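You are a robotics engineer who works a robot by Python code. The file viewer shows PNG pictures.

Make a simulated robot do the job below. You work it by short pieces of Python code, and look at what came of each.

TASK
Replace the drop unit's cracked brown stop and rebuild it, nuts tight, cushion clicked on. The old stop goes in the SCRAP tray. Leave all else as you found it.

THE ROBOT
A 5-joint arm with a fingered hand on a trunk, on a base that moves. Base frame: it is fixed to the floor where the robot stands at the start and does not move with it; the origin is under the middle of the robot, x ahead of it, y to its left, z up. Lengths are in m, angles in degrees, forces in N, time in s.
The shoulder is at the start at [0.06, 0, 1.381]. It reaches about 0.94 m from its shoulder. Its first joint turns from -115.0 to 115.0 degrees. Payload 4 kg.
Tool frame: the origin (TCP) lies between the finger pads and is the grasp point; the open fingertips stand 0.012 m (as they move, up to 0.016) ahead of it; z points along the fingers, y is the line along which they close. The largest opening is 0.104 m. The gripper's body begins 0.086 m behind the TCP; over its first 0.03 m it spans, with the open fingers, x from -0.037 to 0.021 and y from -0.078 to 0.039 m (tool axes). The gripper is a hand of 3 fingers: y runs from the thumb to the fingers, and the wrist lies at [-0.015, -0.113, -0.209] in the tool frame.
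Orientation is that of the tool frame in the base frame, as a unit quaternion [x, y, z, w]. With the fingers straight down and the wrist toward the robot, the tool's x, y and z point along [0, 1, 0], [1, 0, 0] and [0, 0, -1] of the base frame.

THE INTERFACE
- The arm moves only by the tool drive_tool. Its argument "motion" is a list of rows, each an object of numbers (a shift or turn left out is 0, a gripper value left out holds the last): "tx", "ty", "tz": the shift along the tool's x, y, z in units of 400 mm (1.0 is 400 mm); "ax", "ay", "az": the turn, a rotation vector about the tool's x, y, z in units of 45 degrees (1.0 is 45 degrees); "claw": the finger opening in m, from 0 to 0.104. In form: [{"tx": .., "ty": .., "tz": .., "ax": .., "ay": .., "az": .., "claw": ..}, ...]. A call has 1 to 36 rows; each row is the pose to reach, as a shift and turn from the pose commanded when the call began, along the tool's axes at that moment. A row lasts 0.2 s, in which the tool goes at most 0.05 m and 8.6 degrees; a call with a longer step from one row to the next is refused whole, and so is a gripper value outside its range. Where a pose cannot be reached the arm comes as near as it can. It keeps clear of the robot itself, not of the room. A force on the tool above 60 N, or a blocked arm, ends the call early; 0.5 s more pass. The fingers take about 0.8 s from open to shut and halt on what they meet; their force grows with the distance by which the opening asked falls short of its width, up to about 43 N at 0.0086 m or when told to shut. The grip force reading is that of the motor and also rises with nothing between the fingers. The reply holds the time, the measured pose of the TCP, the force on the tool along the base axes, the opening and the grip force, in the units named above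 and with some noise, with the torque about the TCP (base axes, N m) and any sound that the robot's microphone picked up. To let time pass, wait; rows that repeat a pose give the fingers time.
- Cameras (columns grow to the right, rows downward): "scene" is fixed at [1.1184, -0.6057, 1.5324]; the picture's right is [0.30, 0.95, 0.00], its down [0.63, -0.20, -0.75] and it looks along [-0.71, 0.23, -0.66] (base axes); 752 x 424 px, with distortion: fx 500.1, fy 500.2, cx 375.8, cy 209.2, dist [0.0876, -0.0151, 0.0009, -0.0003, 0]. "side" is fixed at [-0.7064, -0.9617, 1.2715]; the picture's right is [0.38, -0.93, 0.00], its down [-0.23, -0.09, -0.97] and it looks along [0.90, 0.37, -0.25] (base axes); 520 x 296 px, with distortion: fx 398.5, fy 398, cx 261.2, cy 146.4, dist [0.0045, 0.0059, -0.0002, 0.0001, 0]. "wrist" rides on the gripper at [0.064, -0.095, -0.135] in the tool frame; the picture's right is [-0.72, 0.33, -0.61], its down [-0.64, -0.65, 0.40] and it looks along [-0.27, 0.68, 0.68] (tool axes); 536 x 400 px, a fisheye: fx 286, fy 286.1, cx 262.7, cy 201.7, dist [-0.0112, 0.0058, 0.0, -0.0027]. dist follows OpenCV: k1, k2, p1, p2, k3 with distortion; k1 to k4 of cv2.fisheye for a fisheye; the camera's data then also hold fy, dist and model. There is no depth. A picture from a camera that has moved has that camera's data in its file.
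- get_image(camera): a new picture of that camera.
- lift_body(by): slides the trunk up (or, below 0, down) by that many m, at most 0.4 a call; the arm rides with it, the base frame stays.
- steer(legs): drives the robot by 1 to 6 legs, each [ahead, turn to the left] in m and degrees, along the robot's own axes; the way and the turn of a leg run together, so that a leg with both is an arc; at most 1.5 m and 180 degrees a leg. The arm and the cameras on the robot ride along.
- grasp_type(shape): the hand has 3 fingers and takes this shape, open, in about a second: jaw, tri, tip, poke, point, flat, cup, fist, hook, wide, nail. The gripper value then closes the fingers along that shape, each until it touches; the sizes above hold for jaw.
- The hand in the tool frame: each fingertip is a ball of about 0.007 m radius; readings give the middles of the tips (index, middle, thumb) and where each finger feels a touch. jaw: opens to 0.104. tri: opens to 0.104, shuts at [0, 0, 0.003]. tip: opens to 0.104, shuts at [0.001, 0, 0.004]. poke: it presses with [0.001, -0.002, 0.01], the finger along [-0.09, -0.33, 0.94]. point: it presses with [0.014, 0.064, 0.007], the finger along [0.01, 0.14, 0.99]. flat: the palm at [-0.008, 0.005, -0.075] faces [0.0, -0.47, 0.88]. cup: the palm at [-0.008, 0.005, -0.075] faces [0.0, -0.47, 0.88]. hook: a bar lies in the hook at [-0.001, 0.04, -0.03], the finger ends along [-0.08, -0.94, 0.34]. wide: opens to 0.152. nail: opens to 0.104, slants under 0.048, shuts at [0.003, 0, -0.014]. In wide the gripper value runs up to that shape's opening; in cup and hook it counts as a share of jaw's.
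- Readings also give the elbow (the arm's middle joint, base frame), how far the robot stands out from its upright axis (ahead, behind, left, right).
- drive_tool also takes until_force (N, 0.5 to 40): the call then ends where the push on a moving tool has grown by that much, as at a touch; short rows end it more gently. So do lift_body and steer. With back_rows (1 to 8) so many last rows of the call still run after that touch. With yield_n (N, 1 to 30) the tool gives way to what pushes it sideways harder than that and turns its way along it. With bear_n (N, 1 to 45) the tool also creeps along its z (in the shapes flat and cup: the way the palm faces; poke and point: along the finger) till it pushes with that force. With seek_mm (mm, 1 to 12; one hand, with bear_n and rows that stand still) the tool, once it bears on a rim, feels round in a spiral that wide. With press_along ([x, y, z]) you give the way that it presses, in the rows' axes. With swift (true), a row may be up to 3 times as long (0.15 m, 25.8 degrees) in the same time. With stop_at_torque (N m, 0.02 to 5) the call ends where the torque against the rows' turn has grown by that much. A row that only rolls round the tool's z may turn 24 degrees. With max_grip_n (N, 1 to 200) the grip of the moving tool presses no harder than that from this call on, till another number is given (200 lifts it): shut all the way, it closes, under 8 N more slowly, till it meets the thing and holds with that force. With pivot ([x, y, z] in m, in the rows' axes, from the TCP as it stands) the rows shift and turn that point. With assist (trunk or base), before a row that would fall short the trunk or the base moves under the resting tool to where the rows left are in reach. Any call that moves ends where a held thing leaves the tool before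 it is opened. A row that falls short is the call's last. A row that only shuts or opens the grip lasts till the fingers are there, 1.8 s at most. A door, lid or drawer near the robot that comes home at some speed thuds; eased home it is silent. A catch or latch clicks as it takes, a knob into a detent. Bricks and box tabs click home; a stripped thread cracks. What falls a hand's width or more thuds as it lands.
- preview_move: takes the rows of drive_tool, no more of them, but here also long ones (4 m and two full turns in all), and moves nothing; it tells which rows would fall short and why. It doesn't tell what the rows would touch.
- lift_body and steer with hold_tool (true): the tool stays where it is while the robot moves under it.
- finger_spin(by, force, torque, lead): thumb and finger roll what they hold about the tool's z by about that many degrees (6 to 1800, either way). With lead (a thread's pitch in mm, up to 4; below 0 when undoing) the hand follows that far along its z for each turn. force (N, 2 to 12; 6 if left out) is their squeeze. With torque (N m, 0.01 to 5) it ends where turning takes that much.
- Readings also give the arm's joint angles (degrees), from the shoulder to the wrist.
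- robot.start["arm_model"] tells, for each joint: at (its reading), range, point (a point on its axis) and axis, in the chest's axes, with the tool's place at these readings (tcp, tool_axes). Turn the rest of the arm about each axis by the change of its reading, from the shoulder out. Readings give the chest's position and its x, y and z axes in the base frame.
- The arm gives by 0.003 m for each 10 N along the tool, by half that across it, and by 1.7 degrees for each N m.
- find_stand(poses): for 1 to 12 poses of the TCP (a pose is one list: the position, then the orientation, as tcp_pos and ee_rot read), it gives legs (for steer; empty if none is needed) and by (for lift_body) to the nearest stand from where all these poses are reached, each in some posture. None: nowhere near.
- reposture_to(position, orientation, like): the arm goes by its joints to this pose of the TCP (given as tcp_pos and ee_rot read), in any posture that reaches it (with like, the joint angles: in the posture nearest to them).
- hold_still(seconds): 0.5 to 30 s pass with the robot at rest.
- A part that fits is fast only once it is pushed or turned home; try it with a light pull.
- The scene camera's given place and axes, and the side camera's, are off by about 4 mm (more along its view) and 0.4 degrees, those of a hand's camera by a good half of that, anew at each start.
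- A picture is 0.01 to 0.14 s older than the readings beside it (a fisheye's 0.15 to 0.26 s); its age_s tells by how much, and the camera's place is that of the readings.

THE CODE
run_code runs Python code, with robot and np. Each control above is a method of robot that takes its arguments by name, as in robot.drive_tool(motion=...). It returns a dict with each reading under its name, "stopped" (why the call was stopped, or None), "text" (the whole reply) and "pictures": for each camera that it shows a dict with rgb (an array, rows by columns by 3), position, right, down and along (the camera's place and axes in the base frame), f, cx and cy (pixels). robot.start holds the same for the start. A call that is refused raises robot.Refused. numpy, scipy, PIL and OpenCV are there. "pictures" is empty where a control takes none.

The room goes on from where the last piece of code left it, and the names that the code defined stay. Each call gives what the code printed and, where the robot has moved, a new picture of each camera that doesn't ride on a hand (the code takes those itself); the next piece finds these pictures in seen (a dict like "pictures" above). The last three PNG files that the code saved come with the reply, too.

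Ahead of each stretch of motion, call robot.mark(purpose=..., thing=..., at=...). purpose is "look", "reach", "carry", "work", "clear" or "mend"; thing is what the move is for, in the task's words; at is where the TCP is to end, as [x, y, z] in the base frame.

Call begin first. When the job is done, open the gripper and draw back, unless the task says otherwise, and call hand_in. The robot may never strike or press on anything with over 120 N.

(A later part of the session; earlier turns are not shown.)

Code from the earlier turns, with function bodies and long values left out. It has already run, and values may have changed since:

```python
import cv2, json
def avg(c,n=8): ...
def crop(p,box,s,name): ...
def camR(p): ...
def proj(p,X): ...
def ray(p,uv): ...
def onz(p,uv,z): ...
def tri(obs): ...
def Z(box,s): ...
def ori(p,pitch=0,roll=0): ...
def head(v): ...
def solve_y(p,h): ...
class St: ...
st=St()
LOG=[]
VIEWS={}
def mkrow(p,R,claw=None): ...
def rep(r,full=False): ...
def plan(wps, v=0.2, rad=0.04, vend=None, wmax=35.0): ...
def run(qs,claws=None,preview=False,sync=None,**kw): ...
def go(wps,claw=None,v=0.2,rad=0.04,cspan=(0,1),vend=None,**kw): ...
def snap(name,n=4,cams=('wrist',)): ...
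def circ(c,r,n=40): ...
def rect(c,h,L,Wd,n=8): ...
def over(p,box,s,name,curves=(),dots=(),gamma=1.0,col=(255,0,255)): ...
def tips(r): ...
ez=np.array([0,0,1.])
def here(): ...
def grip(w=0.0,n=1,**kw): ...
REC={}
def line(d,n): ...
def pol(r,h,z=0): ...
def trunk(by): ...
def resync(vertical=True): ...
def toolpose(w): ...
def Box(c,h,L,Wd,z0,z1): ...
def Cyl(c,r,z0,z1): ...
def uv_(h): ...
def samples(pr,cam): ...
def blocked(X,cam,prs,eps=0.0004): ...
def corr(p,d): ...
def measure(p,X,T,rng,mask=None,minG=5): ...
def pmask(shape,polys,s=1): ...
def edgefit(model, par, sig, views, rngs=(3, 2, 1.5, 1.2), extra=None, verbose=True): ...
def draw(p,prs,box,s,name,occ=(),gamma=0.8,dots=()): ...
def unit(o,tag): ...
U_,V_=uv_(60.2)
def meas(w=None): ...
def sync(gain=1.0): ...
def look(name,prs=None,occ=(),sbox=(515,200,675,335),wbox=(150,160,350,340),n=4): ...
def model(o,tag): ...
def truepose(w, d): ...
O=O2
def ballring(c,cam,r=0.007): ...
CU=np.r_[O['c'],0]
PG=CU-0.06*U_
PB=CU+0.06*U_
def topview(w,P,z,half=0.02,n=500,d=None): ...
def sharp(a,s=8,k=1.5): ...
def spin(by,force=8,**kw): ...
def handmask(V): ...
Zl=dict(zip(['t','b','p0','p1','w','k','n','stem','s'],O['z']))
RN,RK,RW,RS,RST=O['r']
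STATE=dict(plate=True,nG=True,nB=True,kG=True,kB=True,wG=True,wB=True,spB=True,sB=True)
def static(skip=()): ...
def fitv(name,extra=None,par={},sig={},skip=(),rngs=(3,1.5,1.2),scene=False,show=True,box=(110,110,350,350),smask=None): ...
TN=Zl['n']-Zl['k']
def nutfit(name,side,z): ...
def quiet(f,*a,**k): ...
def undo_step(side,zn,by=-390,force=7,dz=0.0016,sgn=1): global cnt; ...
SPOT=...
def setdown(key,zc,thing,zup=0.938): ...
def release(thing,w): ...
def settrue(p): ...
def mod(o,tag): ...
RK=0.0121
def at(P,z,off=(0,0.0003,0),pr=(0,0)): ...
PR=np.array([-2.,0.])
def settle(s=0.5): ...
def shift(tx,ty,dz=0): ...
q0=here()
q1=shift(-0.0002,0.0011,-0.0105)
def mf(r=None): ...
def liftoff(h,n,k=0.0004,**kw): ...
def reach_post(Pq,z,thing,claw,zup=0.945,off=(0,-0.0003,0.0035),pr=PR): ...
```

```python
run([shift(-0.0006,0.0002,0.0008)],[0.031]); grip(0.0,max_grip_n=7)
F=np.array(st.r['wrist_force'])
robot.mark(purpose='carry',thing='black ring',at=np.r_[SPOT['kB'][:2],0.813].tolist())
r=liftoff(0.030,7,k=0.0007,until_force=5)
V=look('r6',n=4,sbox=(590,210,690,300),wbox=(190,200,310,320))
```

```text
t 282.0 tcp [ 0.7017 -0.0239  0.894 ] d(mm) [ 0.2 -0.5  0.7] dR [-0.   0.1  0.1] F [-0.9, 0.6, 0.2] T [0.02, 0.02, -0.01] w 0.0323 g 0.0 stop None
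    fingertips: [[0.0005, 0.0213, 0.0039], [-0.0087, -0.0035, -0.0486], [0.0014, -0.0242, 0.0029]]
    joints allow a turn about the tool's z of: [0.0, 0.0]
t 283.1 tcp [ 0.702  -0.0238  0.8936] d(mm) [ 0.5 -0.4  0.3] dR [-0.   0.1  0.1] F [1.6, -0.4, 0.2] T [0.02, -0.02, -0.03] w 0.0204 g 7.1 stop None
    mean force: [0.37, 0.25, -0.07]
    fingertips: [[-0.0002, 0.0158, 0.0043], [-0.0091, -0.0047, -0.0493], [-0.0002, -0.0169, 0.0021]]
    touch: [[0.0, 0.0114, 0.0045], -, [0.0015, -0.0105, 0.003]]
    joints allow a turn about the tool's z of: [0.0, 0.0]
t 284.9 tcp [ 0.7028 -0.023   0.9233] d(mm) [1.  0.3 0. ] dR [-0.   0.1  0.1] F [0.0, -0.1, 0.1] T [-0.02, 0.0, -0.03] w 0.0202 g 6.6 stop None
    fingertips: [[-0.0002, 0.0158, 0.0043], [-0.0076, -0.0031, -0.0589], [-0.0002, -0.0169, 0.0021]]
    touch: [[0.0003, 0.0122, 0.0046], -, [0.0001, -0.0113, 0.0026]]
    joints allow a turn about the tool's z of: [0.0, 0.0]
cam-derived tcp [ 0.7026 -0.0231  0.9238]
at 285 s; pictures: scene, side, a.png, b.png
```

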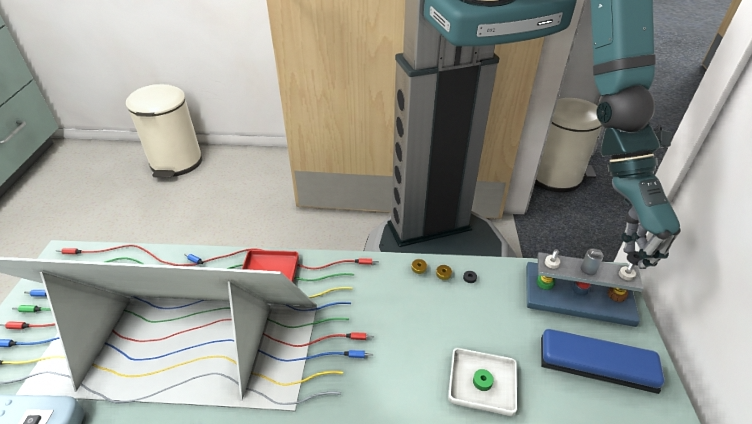

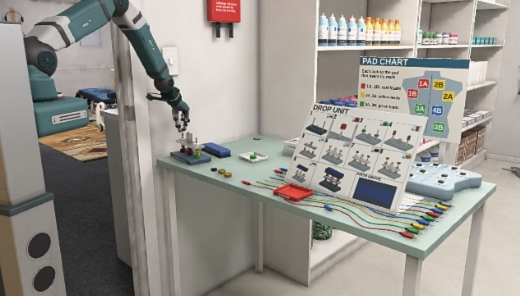

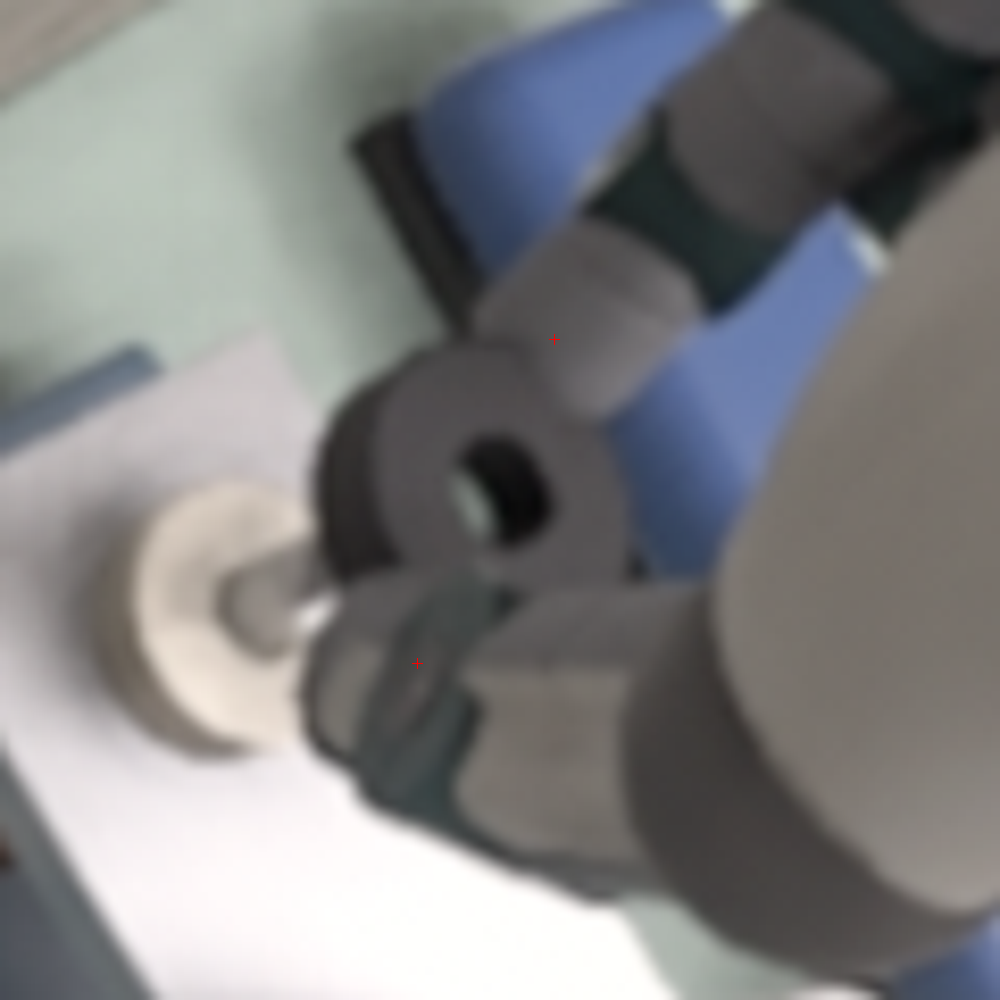

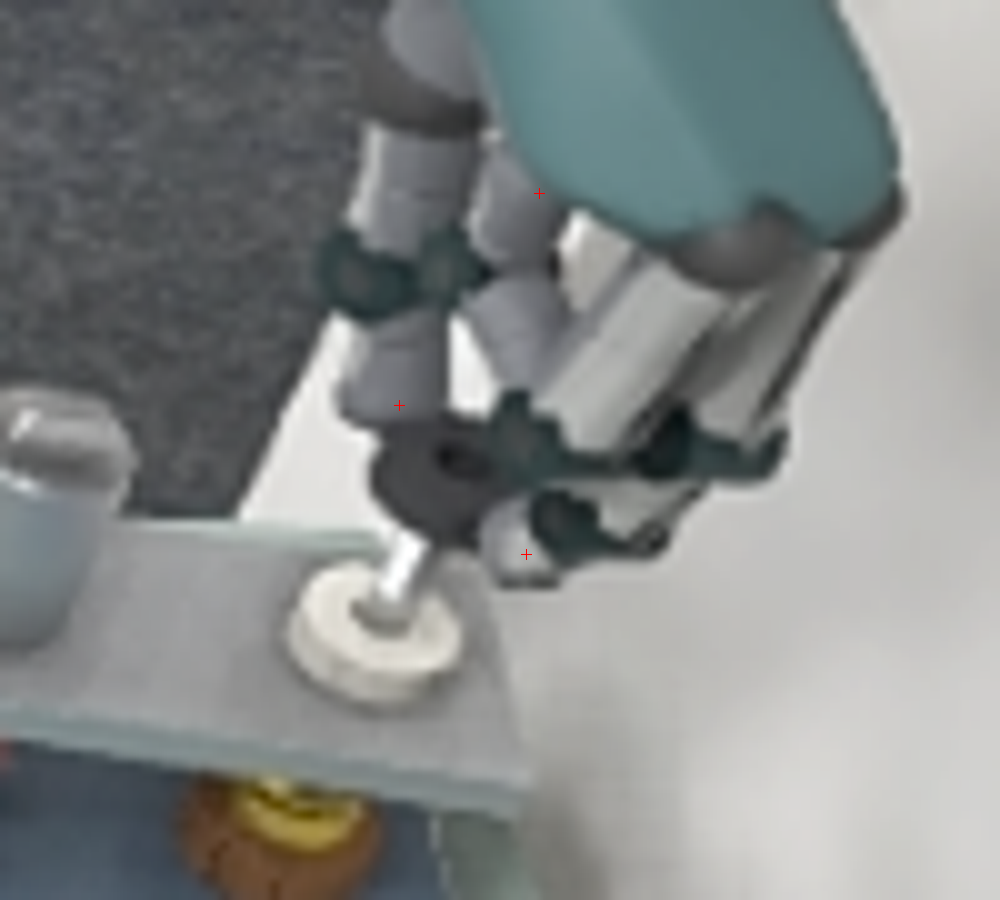

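```python
STATE['kB']=False
r=setdown('kB',0.8128,'black ring',zup=0.946)
V=VIEWS['p4']={c:avg(c,10) for c in('wrist','scene','side')}; V['r']=LOG[-1]; V['cmd']=(st.p.copy(),st.R)
def mod(o,tag):
    zp1,zw_,zp=o['zz']; prs=[Box(CU,60.2,*O['plate'],Zl['p0'],zp1),Cyl(CU,RST,zp1,Zl['stem'])]
    for q,e in((PG,o['eG']),(PB,o['eB'])): prs+=[Cyl(q[:2]+e,o['rr'][0],zp1,zw_),Cyl(q,o['rr'][1],zw_,zp)]
    return prs,[]
vs=[(V['scene'],['camS'],None,'s')]; pa=dict(zz=[0.8748,0.8828,0.908],rr=[0.012,0.0038],eG=[0,0.],eB=[0,0.],camS=O['camS'],camW=O['camW']); sg=dict(zz=[.0003,.002,.002],rr=.001,eG=.0004,eB=.0004)
for k in('r4','r6'):
    pa['camv'+k]=np.zeros(6); sg['camv'+k]=np.r_[[.001]*3,[.0015]*3]; m=handmask(VIEWS[k]); cv2.circle(m,(249,258),24,1,-1); vs.append((VIEWS[k]['wrist'],['camW','camv'+k],m,k))
o=edgefit(mod,pa,sg,vs,rngs=(2,1.5,1.2))
draw(corr(V['scene'],O['camS']),mod(o,0)[0],(530,238,650,300),10,'a.png'); draw(corr(VIEWS['r4']['wrist'],O['camW']+o['camvr4']),mod(o,0)[0],(70,90,290,330),4.5,'b.png')
over(V['wrist'],(0,0,200,200),5,'c.png')
```

```text
t 287.5 tcp [ 0.593  -0.1957  0.8192] d(mm) [-0.7 -1.4  0.4] dR [-0.2 -0.2  0.2] F [-0.1, -0.4, 0.3] T [-0.04, 0.0, 0.01] w 0.0202 g 6.9 stop None
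    fingertips: [[-0.0002, 0.0158, 0.0043], [-0.0076, -0.0031, -0.0589], [-0.0002, -0.0169, 0.0021]]
    touch: [[0.0002, 0.0119, 0.0035], -, [-0.0001, -0.0111, 0.0024]]
    joints allow a turn about the tool's z of: [0.0, 0.0]
t 289.0 tcp [ 0.5934 -0.1959  0.8133] d(mm) [-0.3 -1.6  5.5] dR [-0.2 -0.2  0.2] F [0.5, -0.6, 2.6] T [0.05, 0.1, -0.01] w 0.0191 g 6.8 stop stopped in row 5: the force on the tool changed by as much as was asked; the commanded pose now lies on the row's line, as far along as the tool got
    fingertips: [[0.0015, 0.0153, 0.0037], [-0.0076, -0.0031, -0.0589], [-0.0001, -0.0181, 0.0027]]
    touch: [[0.0011, 0.0113, 0.0042], -, [0.0005, -0.0146, 0.005]]
    joints allow a turn about the tool's z of: [0.0, 0.0]
    stopped in row 5: the force on the tool changed by as much as was asked; the commanded pose now lies on the row's line, as far along as the tool got
[('s', 322, 0.2), ('r4', 218, 0.17), ('r6', 82, 0.42)]
zz [0.8749 0.8836 0.9069] +- [0.0001 0.0002 0.0003]
rr [0.0119 0.0042] +- [0.0001 0.0001]
eG [-0.0003  0.0001] +- [0.0001 0.0002]
eB [-0.0002 -0.0001] +- [0.0002 0.0002]
at 289 s; pictures: scene, side, a.png, b.png, c.png
```

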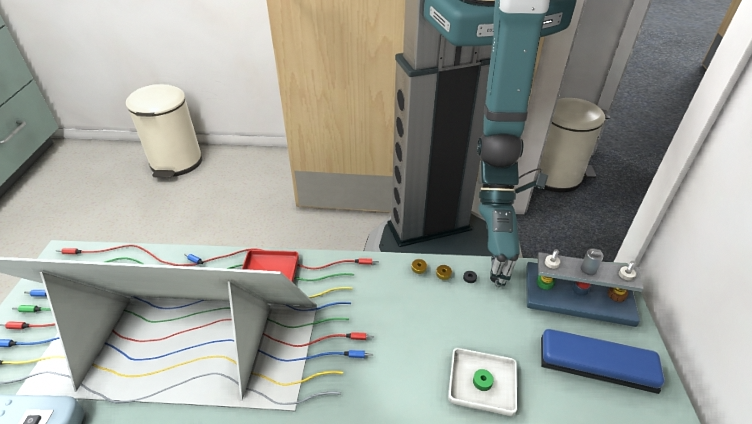

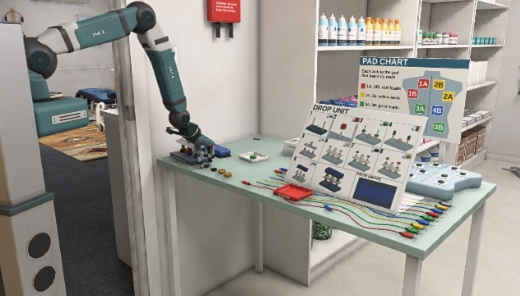

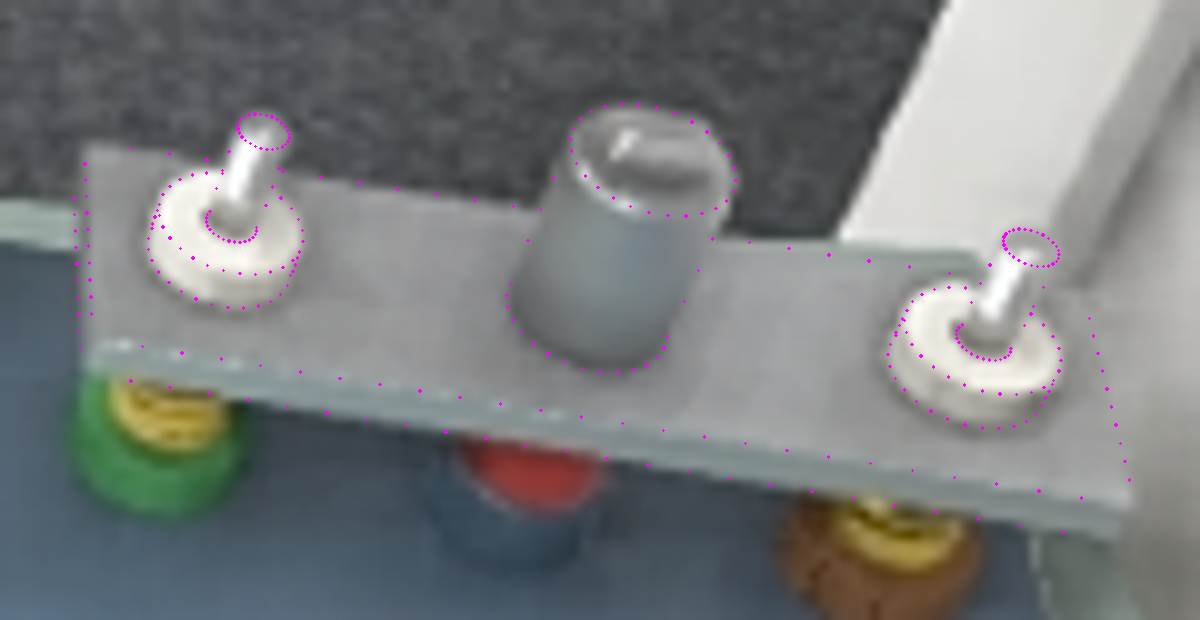

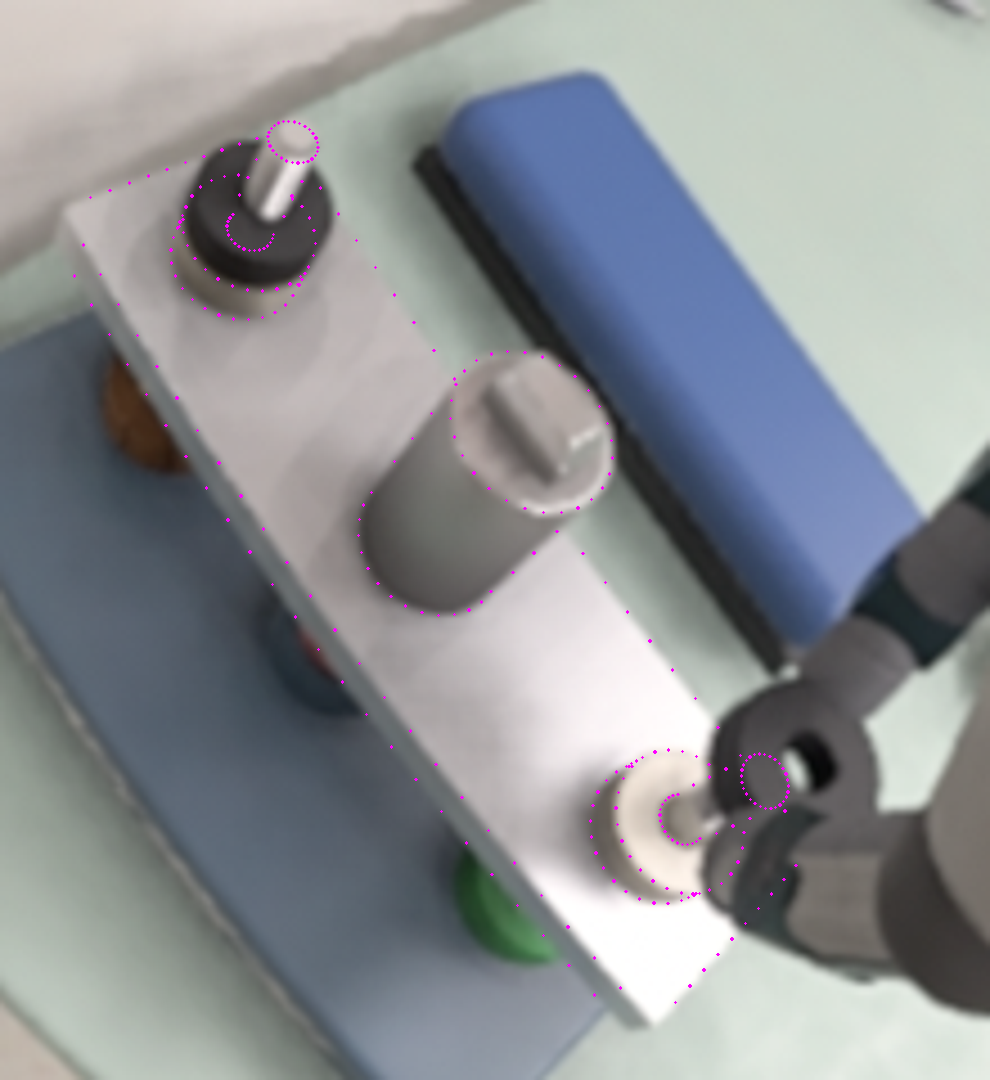

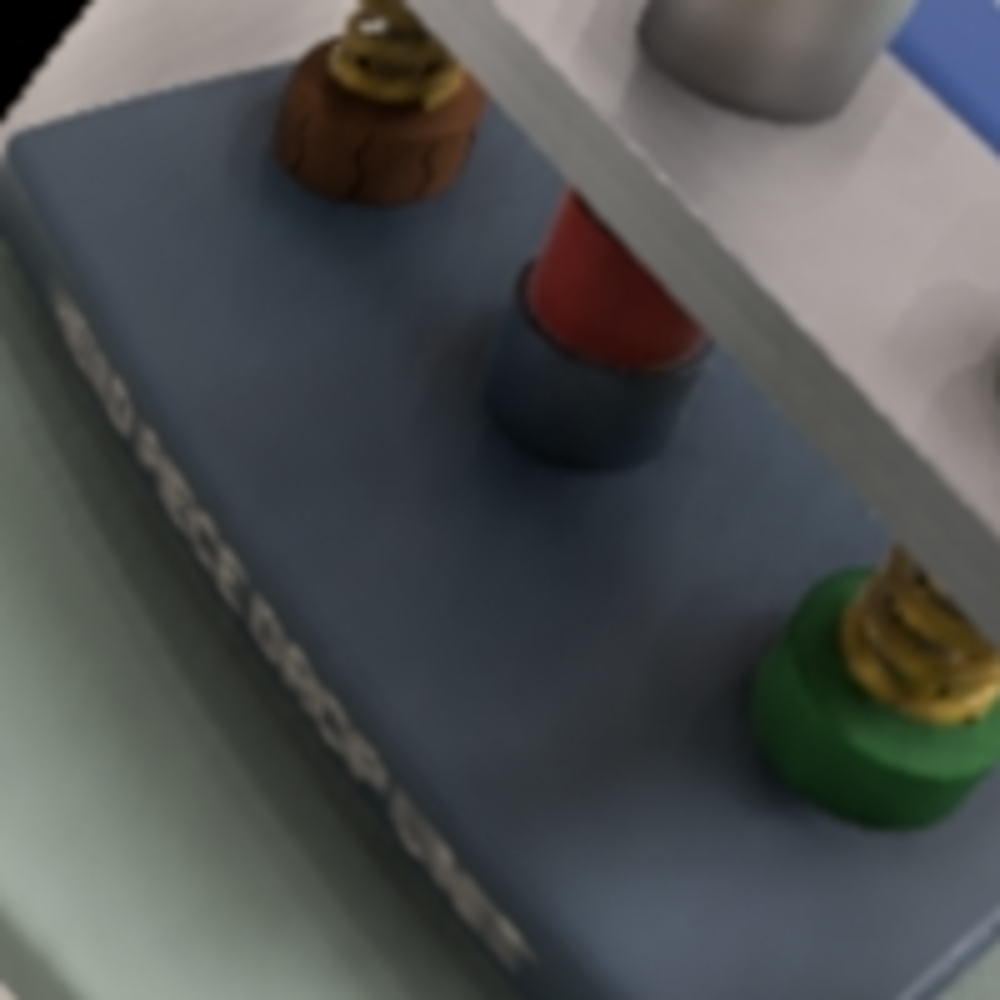

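```python
Zl['t']=0.8028; RP=0.004; ZP=0.9075; RW=0.012
settrue([st.p[0],st.p[1],(st.p[2]+toolpose(VIEWS['p4']['wrist'])[0][2])/2])
release('black ring',0.036)
T=at(CU,0.9065,(-0.001,0,0)); robot.mark(purpose='reach',thing='plate',at=T.tolist())
p=st.p.copy()
go([(p+ez*0.06,st.pr),(np.r_[p[:2]*0.8+T[:2]*0.2,0.948],[0,0]),(np.r_[T[:2],0.95],[0,0])],rad=[0.03,0.04],v=0.18)
def shape(s):
    r=robot.grasp_type(shape=s); st.claw=0.104; rep(r); return r
shape('tri')
V=look('s1',sbox=(480,170,680,335)); o=fitv('s1',box=(60,120,330,390))
```

```text
t 290.3 tcp [ 0.5932 -0.196   0.8131] d(mm) [-0.5 -1.7 -0.2] dR [-0.3 -0.1  0.1] F [0.5, -0.6, 2.3] T [-0.02, 0.03, 0.02] w 0.0375 g 0.1 stop None
    mean force: [0.6, -0.28, 1.86]
    fingertips: [[-0.0003, 0.0243, 0.0041], [-0.0081, -0.004, -0.0476], [0.001, -0.0279, 0.0029]]
    touch: [-, -, [0.0042, -0.0319, 0.0112]]
    joints allow a turn about the tool's z of: [0.0, 0.0]
t 292.7 tcp [ 0.6721 -0.075   0.9503] d(mm) [ 0.6 -1.1  0.3] dR [-0.2 -0.1  0.4] F [0.2, 0.5, -0.1] T [-0.01, 0.01, -0.03] w 0.0353 g 0.1 stop None
    fingertips: [[-0.0003, 0.0243, 0.0041], [-0.0081, -0.0042, -0.048], [-0.0001, -0.0278, 0.003]]
    joints allow a turn about the tool's z of: [0.0, 0.0]
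t 293.6 tcp [ 0.6719 -0.0748  0.9503] d(mm) [ 0.4 -0.9  0.3] dR [-0.2 -0.1  0.3] F [-0.4, 0.3, 0.1] T [-0.01, -0.01, 0.01] w 0.0942 g 0.1 stop None
    fingertips: [[0.0081, 0.058, 0.0038], [-0.0091, 0.0536, 0.0034], [-0.0003, -0.0584, 0.0018]]
cam-derived tcp [ 0.6723 -0.0752  0.9495]
[('w', 199, 0.18)]
true tcp [ 0.6725 -0.074   0.9498] true-cmd [ 1.  -0.1 -0.2] tilt [-0.28 -0.22  0.15]
at 295 s; pictures: scene, side, b.png, a.png
```

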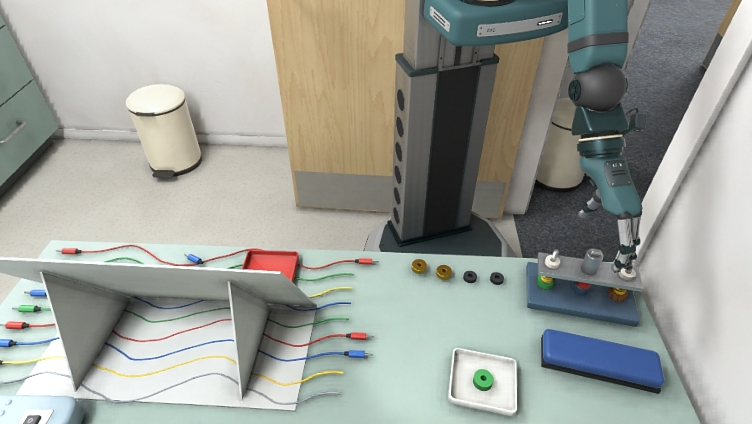

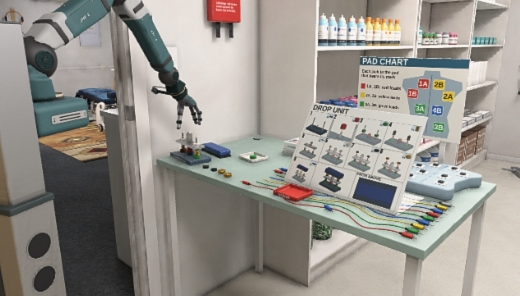

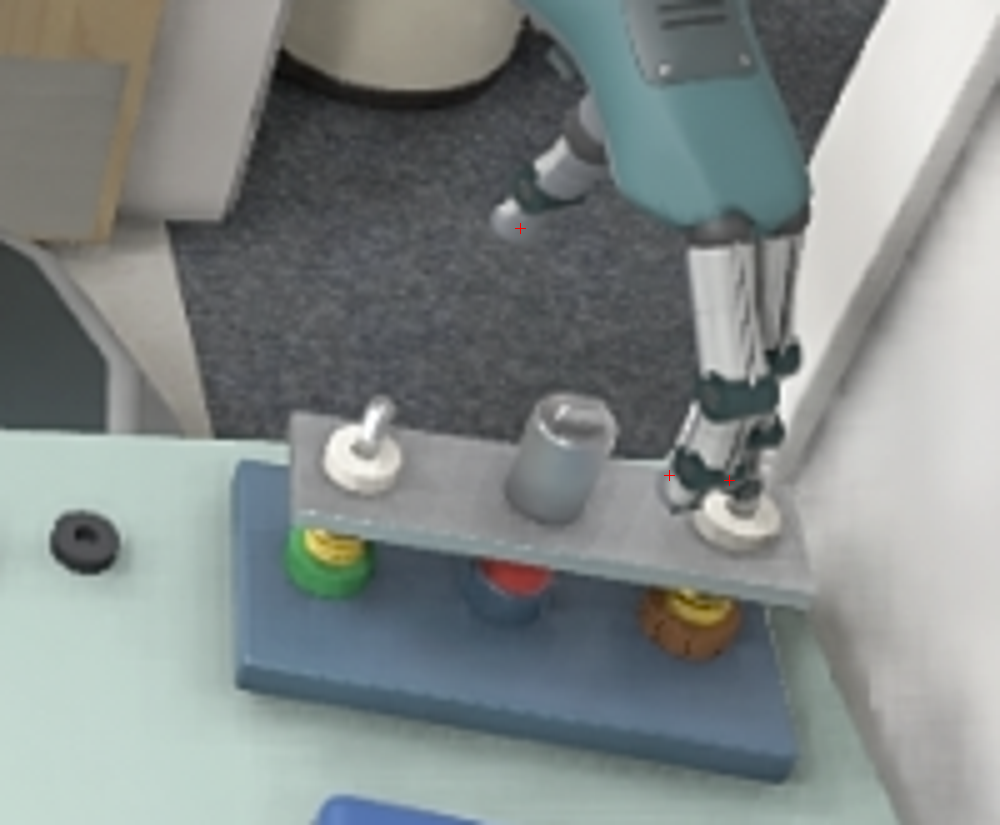

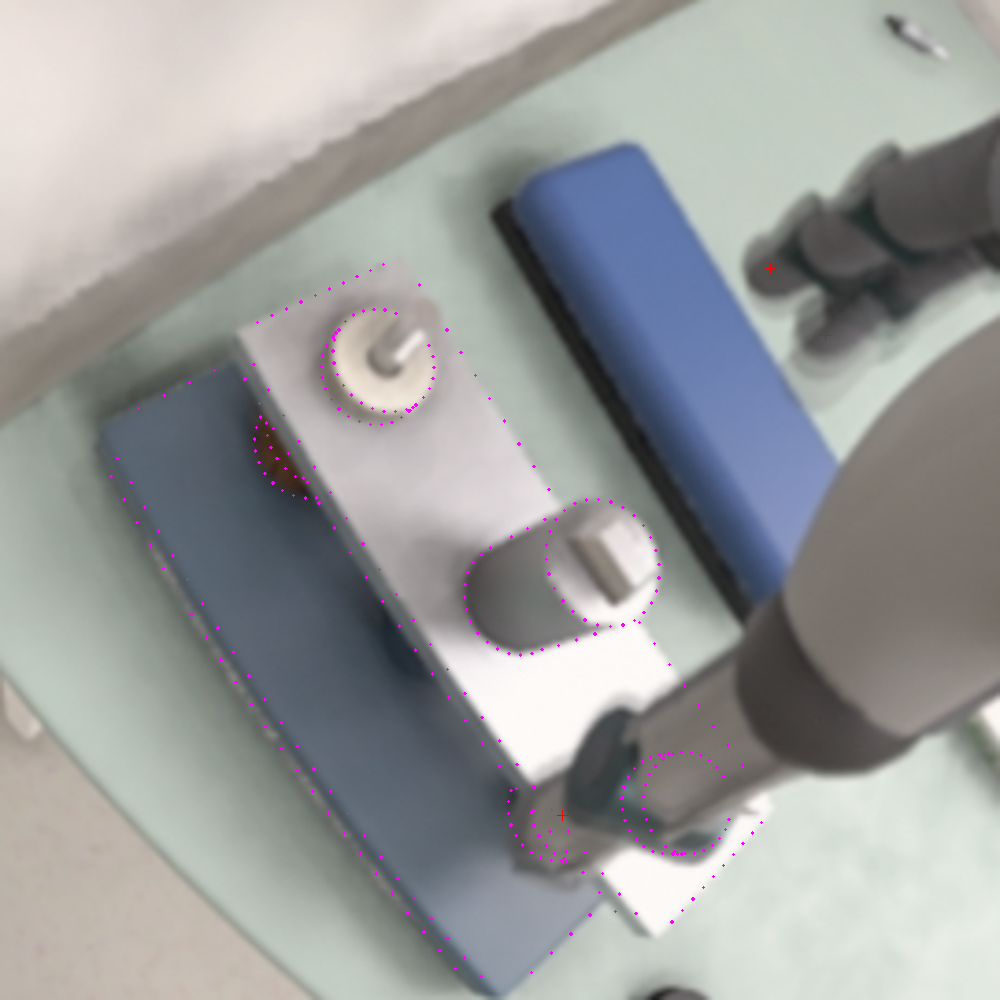

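```python
T=at(CU,0.9065,(-0.0004,0.001,0))-np.array([0.001,-0.0002,0])
go([T+ez*0.02,T],claw=0.04,cspan=(0,0.8),v=0.08,rad=0.01)
grip(0.0,max_grip_n=20); settle()
V=look('s2',sbox=(500,190,680,335)); o=fitv('s2',box=(60,120,330,390))
p,R=V['true']; print('stem in tool',R.inv().apply(np.r_[CU[:2],p[2]]-p))
```

```text
t 298.4 tcp [ 0.6684 -0.0749  0.9055] d(mm) [-1.  -0.8 -1. ] dR [-0.2 -0.1  0.3] F [0.1, 0.3, -0.1] T [0.02, 0.0, 0.02] w 0.0431 g 3.0 stop None
    fingertips: [[0.009, 0.0286, 0.0045], [-0.0072, 0.0293, 0.004], [0.0, -0.03, 0.0029]]
    joints allow a turn about the tool's z of: [0.0, 0.0]
t 300.3 tcp [ 0.6707 -0.0739  0.906 ] d(mm) [ 1.3  0.2 -0.5] dR [-0.2 -0.1  0.5] F [1.5, -0.7, 0.6] T [0.01, -0.07, 0.05] w 0.0153 g 18.4 stop None
    mean force: [0.89, -0.14, 0.55]
    fingertips: [[0.0095, 0.0138, 0.004], [-0.0093, 0.0152, 0.0036], [0.0002, -0.0184, 0.0037]]
    touch: [[0.0062, 0.0111, 0.0035], [-0.0072, 0.0104, 0.0038], [0.0004, -0.0135, 0.0033]]
    joints allow a turn about the tool's z of: [0.0, 0.0]
t 300.8 tcp [ 0.6709 -0.0744  0.9061] d(mm) [ 1.5 -0.3 -0.4] dR [-0.1 -0.4  0.3] F [3.0, -2.0, 1.6] T [-0.06, -0.03, -0.02] w 0.0148 g 19.5 stop None
    mean force: [2.14, -0.84, 1.03]
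    fingertips: [[0.0087, 0.0146, 0.0041], [-0.0077, 0.0146, 0.0058], [0.0002, -0.0184, 0.0037]]
    touch: [[0.0064, 0.0115, 0.0042], [-0.0064, 0.0108, 0.0047], [0.0004, -0.013, 0.0029]]
cam-derived tcp [ 0.6717 -0.0747  0.9057]
[('w', 191, 0.34)]
true tcp [ 0.6726 -0.0744  0.905 ] true-cmd [ 3.2 -0.2 -1.5] tilt [-0.3  -0.21  0.21]
stem in tool [-0.0007 -0.0011 -0.    ]
at 301 s; pictures: scene, side, b.png, a.png
```

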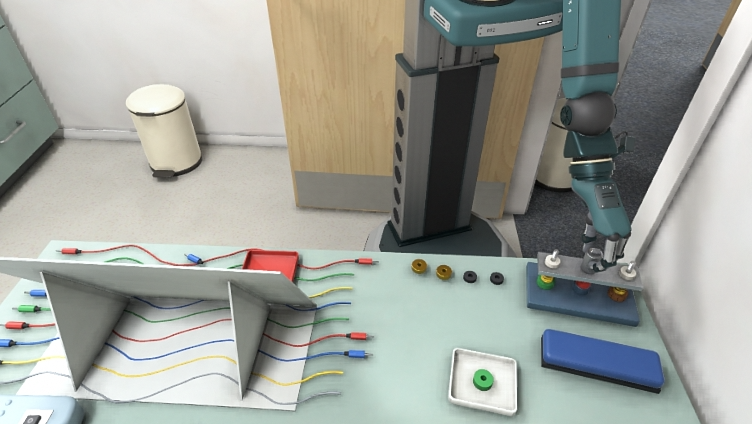

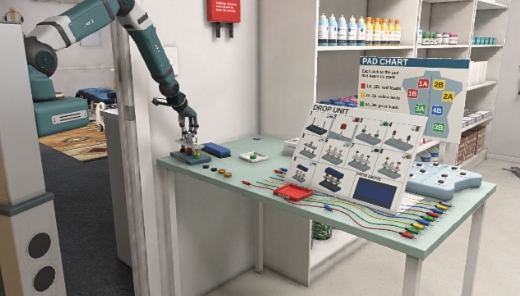

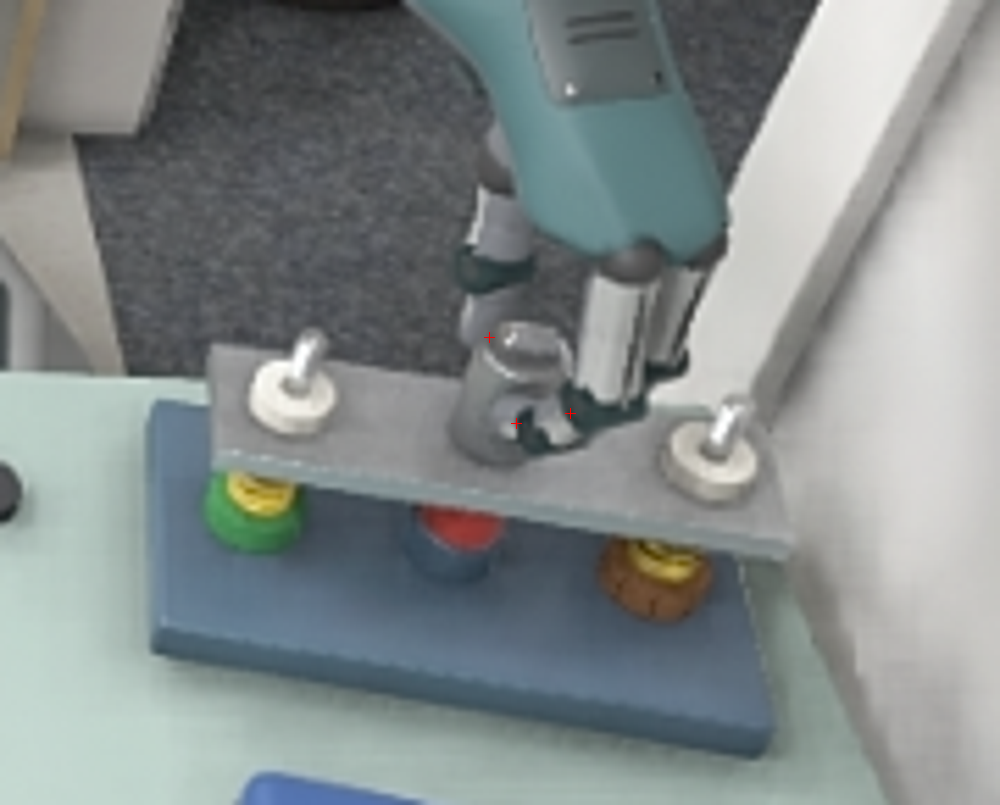

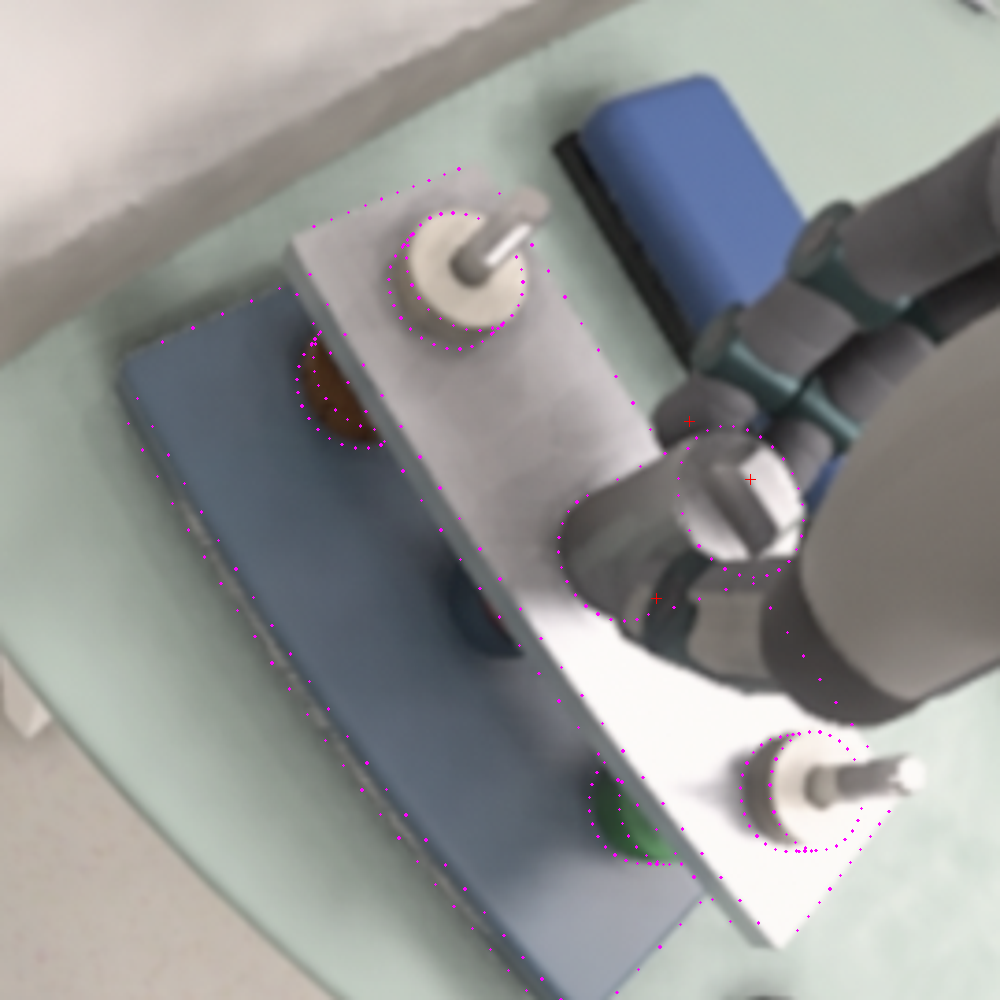

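```python
REC['plate_on']=(here().copy(),LOG[-1])
SPOT['plate']=pol(0.662,-32.0)
robot.mark(purpose='carry',thing='plate',at=np.r_[SPOT['plate'][:2],0.843].tolist())
r=liftoff(0.052,10,k=0.0006,until_force=9)
REC['plate_up']=(here().copy(),LOG[-1])
settle()
V=look('s3',n=8,sbox=(500,170,680,335),wbox=(90,130,350,400)); over(V['side'],(160,100,225,165),15,'c.png')
```

```text
t 303.4 tcp [ 0.6713 -0.074   0.9573] d(mm) [ 0.7  0.6 -1.2] dR [-0.2 -0.1  0.3] F [-0.1, 0.2, -2.9] T [0.03, 0.01, 0.02] w 0.0143 g 20.1 stop None
    fingertips: [[0.0087, 0.0146, 0.0041], [-0.0077, 0.0146, 0.0058], [0.0002, -0.0184, 0.0037]]
    touch: [[0.0074, 0.0115, 0.0043], [-0.0053, 0.0108, 0.0051], [0.0003, -0.0127, 0.0029]]
    joints allow a turn about the tool's z of: [0.0, 0.0]
t 303.9 tcp [ 0.6714 -0.074   0.9571] d(mm) [ 0.8  0.6 -1.4] dR [-0.2 -0.1  0.3] F [-0.2, 0.1, -3.1] T [0.01, 0.02, 0.02] w 0.0143 g 19.8 stop None
    mean force: [0.28, -0.47, -3.03]
    fingertips: [[0.0087, 0.0146, 0.0041], [-0.0077, 0.0146, 0.0058], [0.0002, -0.0184, 0.0037]]
    touch: [[0.0071, 0.0109, 0.0036], [-0.0066, 0.0106, 0.0046], [-0.0006, -0.0126, 0.0035]]
cam-derived tcp [ 0.6717 -0.075   0.9572]
at 304 s; pictures: scene, side, a.png, b.png, c.png
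```

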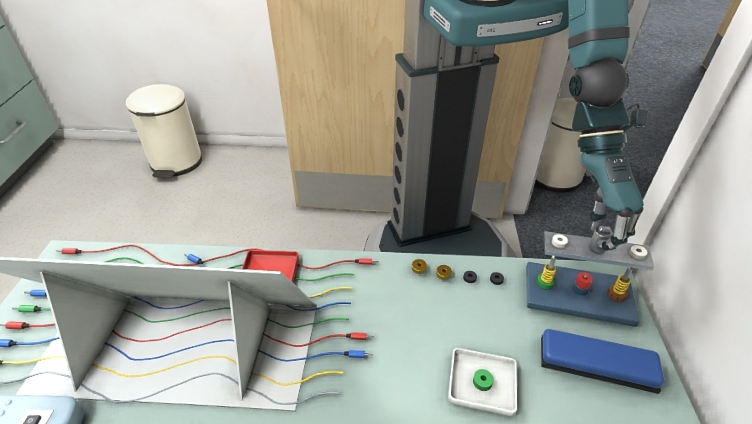

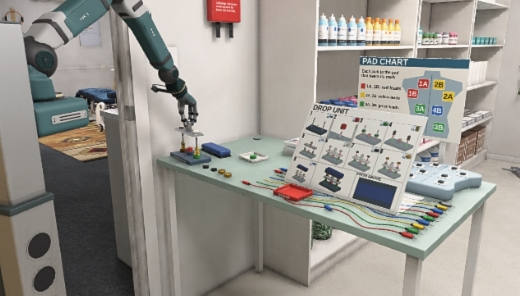

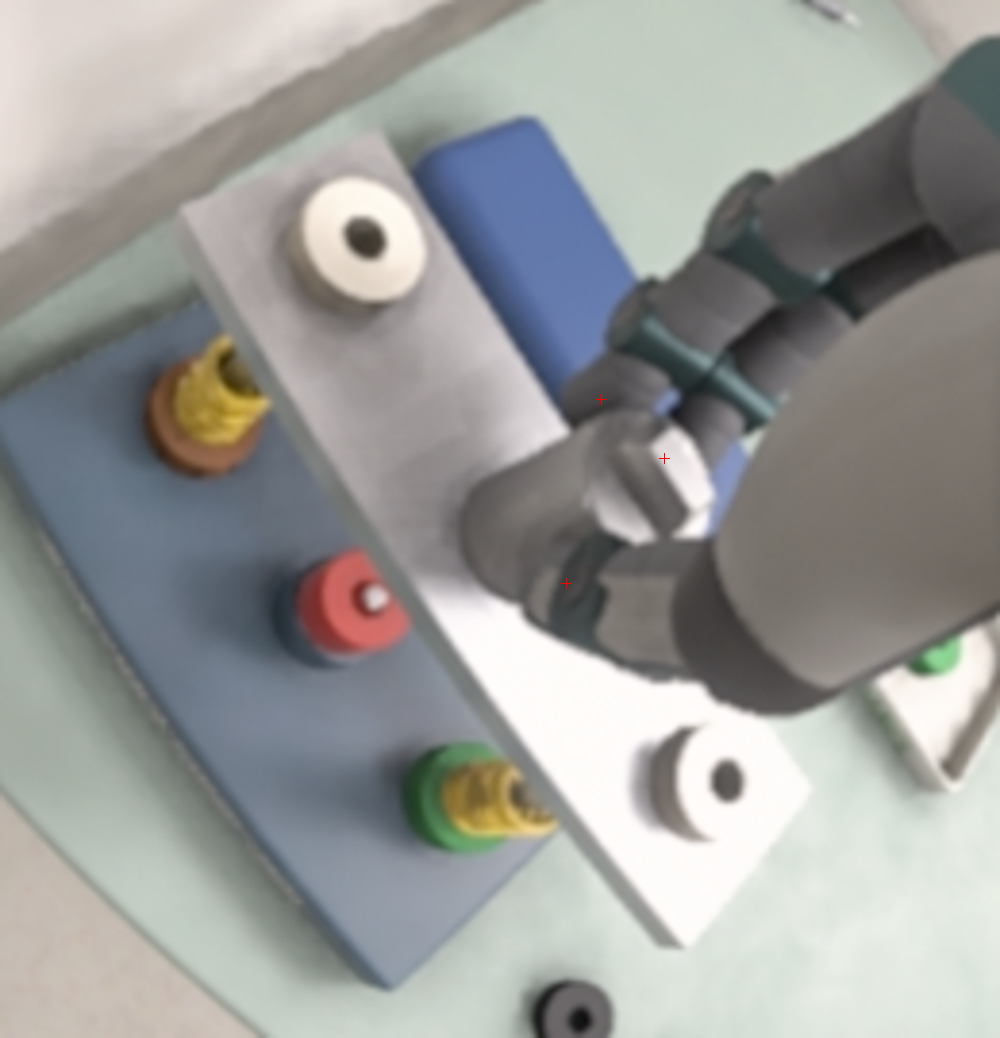

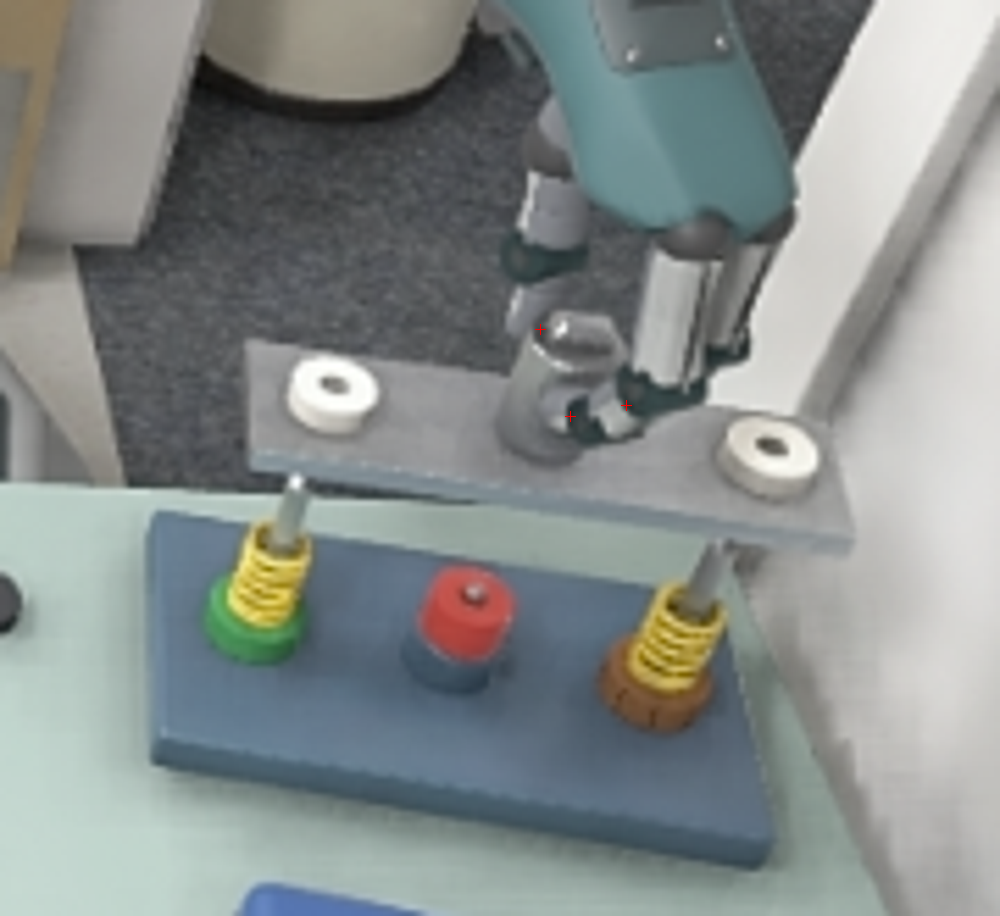

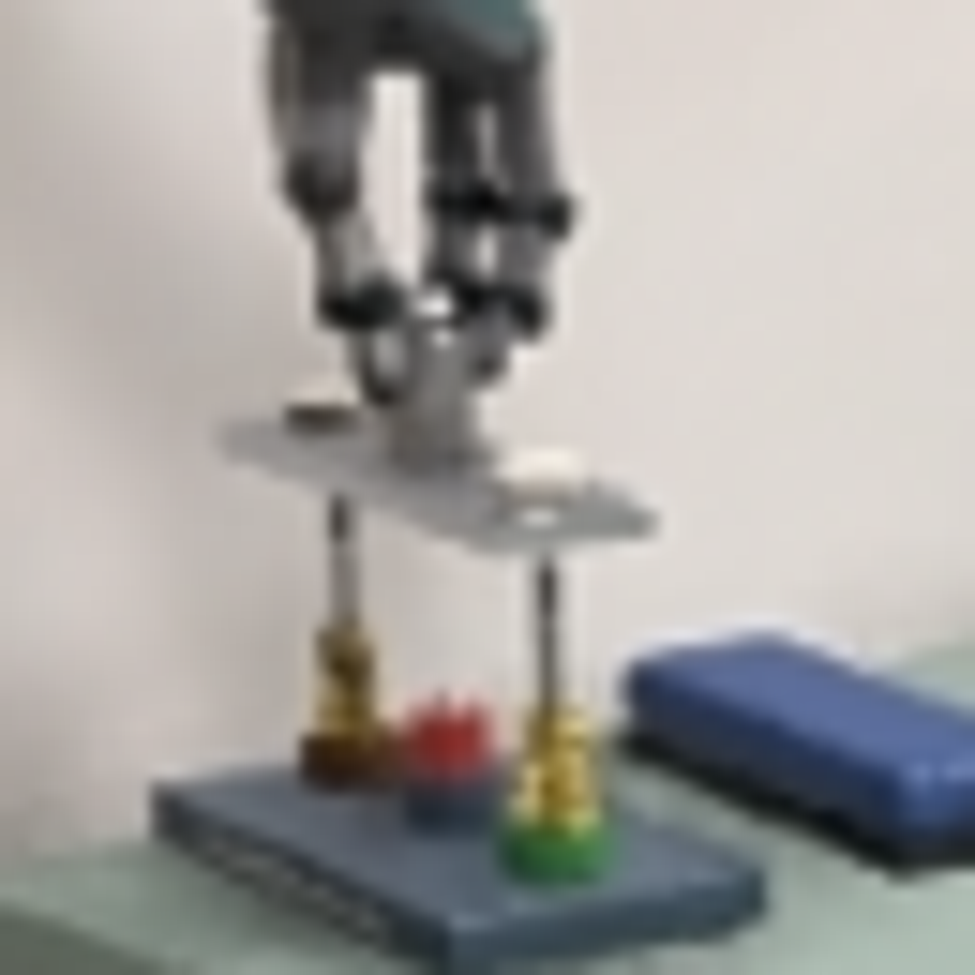

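```python
STATE.update(plate=False,wG=False,wB=False)
SPOT['plate']=pol(0.660,-30.5); SPOT['spring']=pol(0.635,-20.0)
hp=60.2+head(ori(SPOT['plate']).apply([0,1,0]))-head(st.R.apply([0,1,0])); print(hp,SPOT['plate'])
over(corr(V['scene'],O['camS']),(330,230,680,424),3.6,'a.png',[rect(SPOT['plate']+ez*0.803,hp,0.164,0.048),circ(SPOT['spring']+ez*0.803,0.01)])
def tframe(o,p,R):
    return
def platemod(o):
    c=np.r_[o['pc'][:2],0]; h=float(o['ph']); u,v=uv_(h); z=o['pc'][2]
    return [Box(c,h,*O['plate'],z-0.009,z),Cyl(c,RST,z,z+0.0392),Cyl((c-0.06*u)[:2]+o['eG'],RW,z,z+0.0087),Cyl((c+0.06*u)[:2]+o['eB'],RW,z,z+0.0087)]
def static(skip=()):
    s={k:(v and k not in skip) for k,v in STATE.items()}
    prs=[Box(CU,60.2,*O['base'],Zl['t'],Zl['b']),Cyl(PG,RS,Zl['b'],Zl['s'])]; occ=[Cyl(CU,0.014,Zl['b'],0.852),Cyl(PG,0.0095,Zl['s'],Zl['p0'])]
    posts=[Cyl(PG,RP,Zl['b'],ZP),Cyl(PB,RP,Zl['b'],ZP)]; occ+=posts
    if s['plate']: prs+=[Box(CU,60.2,*O['plate'],Zl['p0'],Zl['p1']),Cyl(CU,RST,Zl['p1'],Zl['stem'])]
    if s['sB']: prs+=[Cyl(PB,RS,Zl['b'],Zl['s'])]
    if s['spB']: occ+=[Cyl(PB,0.0095,Zl['s'],Zl['p0'])]
    for k,Pq in(('G',PG),('B',PB)):
        if s['n'+k]: prs+=[Cyl(Pq,RN,Zl['n']-TN,Zl['n'])]
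        if s['k'+k]: prs+=[Cyl(Pq,RK,Zl['w'],Zl['k'])]
        if s['w'+k]: prs+=[Cyl(Pq,RW,Zl['p1'],Zl['w'])]
    return prs,occ
import shutil; shutil.copy('a.png','b.png')
o=fitv('s3',platemod,dict(pc=[CU[0],CU[1],0.926],ph=60.2,eG=[0,0.],eB=[0,0.]),dict(pc=.002,ph=1.,eG=.001,eB=.001),box=(60,120,350,400))
p,R=VIEWS['s3']['true']; print('plate in tool',R.inv().apply(o['pc']-p),o['ph']-head(R.apply([0,1,0])))
```

```text
36.764325147662646 [ 0.6287 -0.335   0.    ]
[('w', 283, 0.2)]
pc [ 0.6702 -0.0743  0.9256] +- [0.0003 0.0003 0.0006]
ph 59.89415376963287 +- [0.1401]
eG [ 0.0009 -0.0002] +- [0.0002 0.0002]
eB [ 0.0011 -0.0001] +- [0.0002 0.0002]
true tcp [ 0.6719 -0.0748  0.9564] true-cmd [ 1.3 -0.1 -2.1] tilt [-0.25 -0.12  0.28]
plate in tool [ 0.0003 -0.0018  0.0308] 67.9756532822171
at 304 s; pictures: b.png, a.png
```

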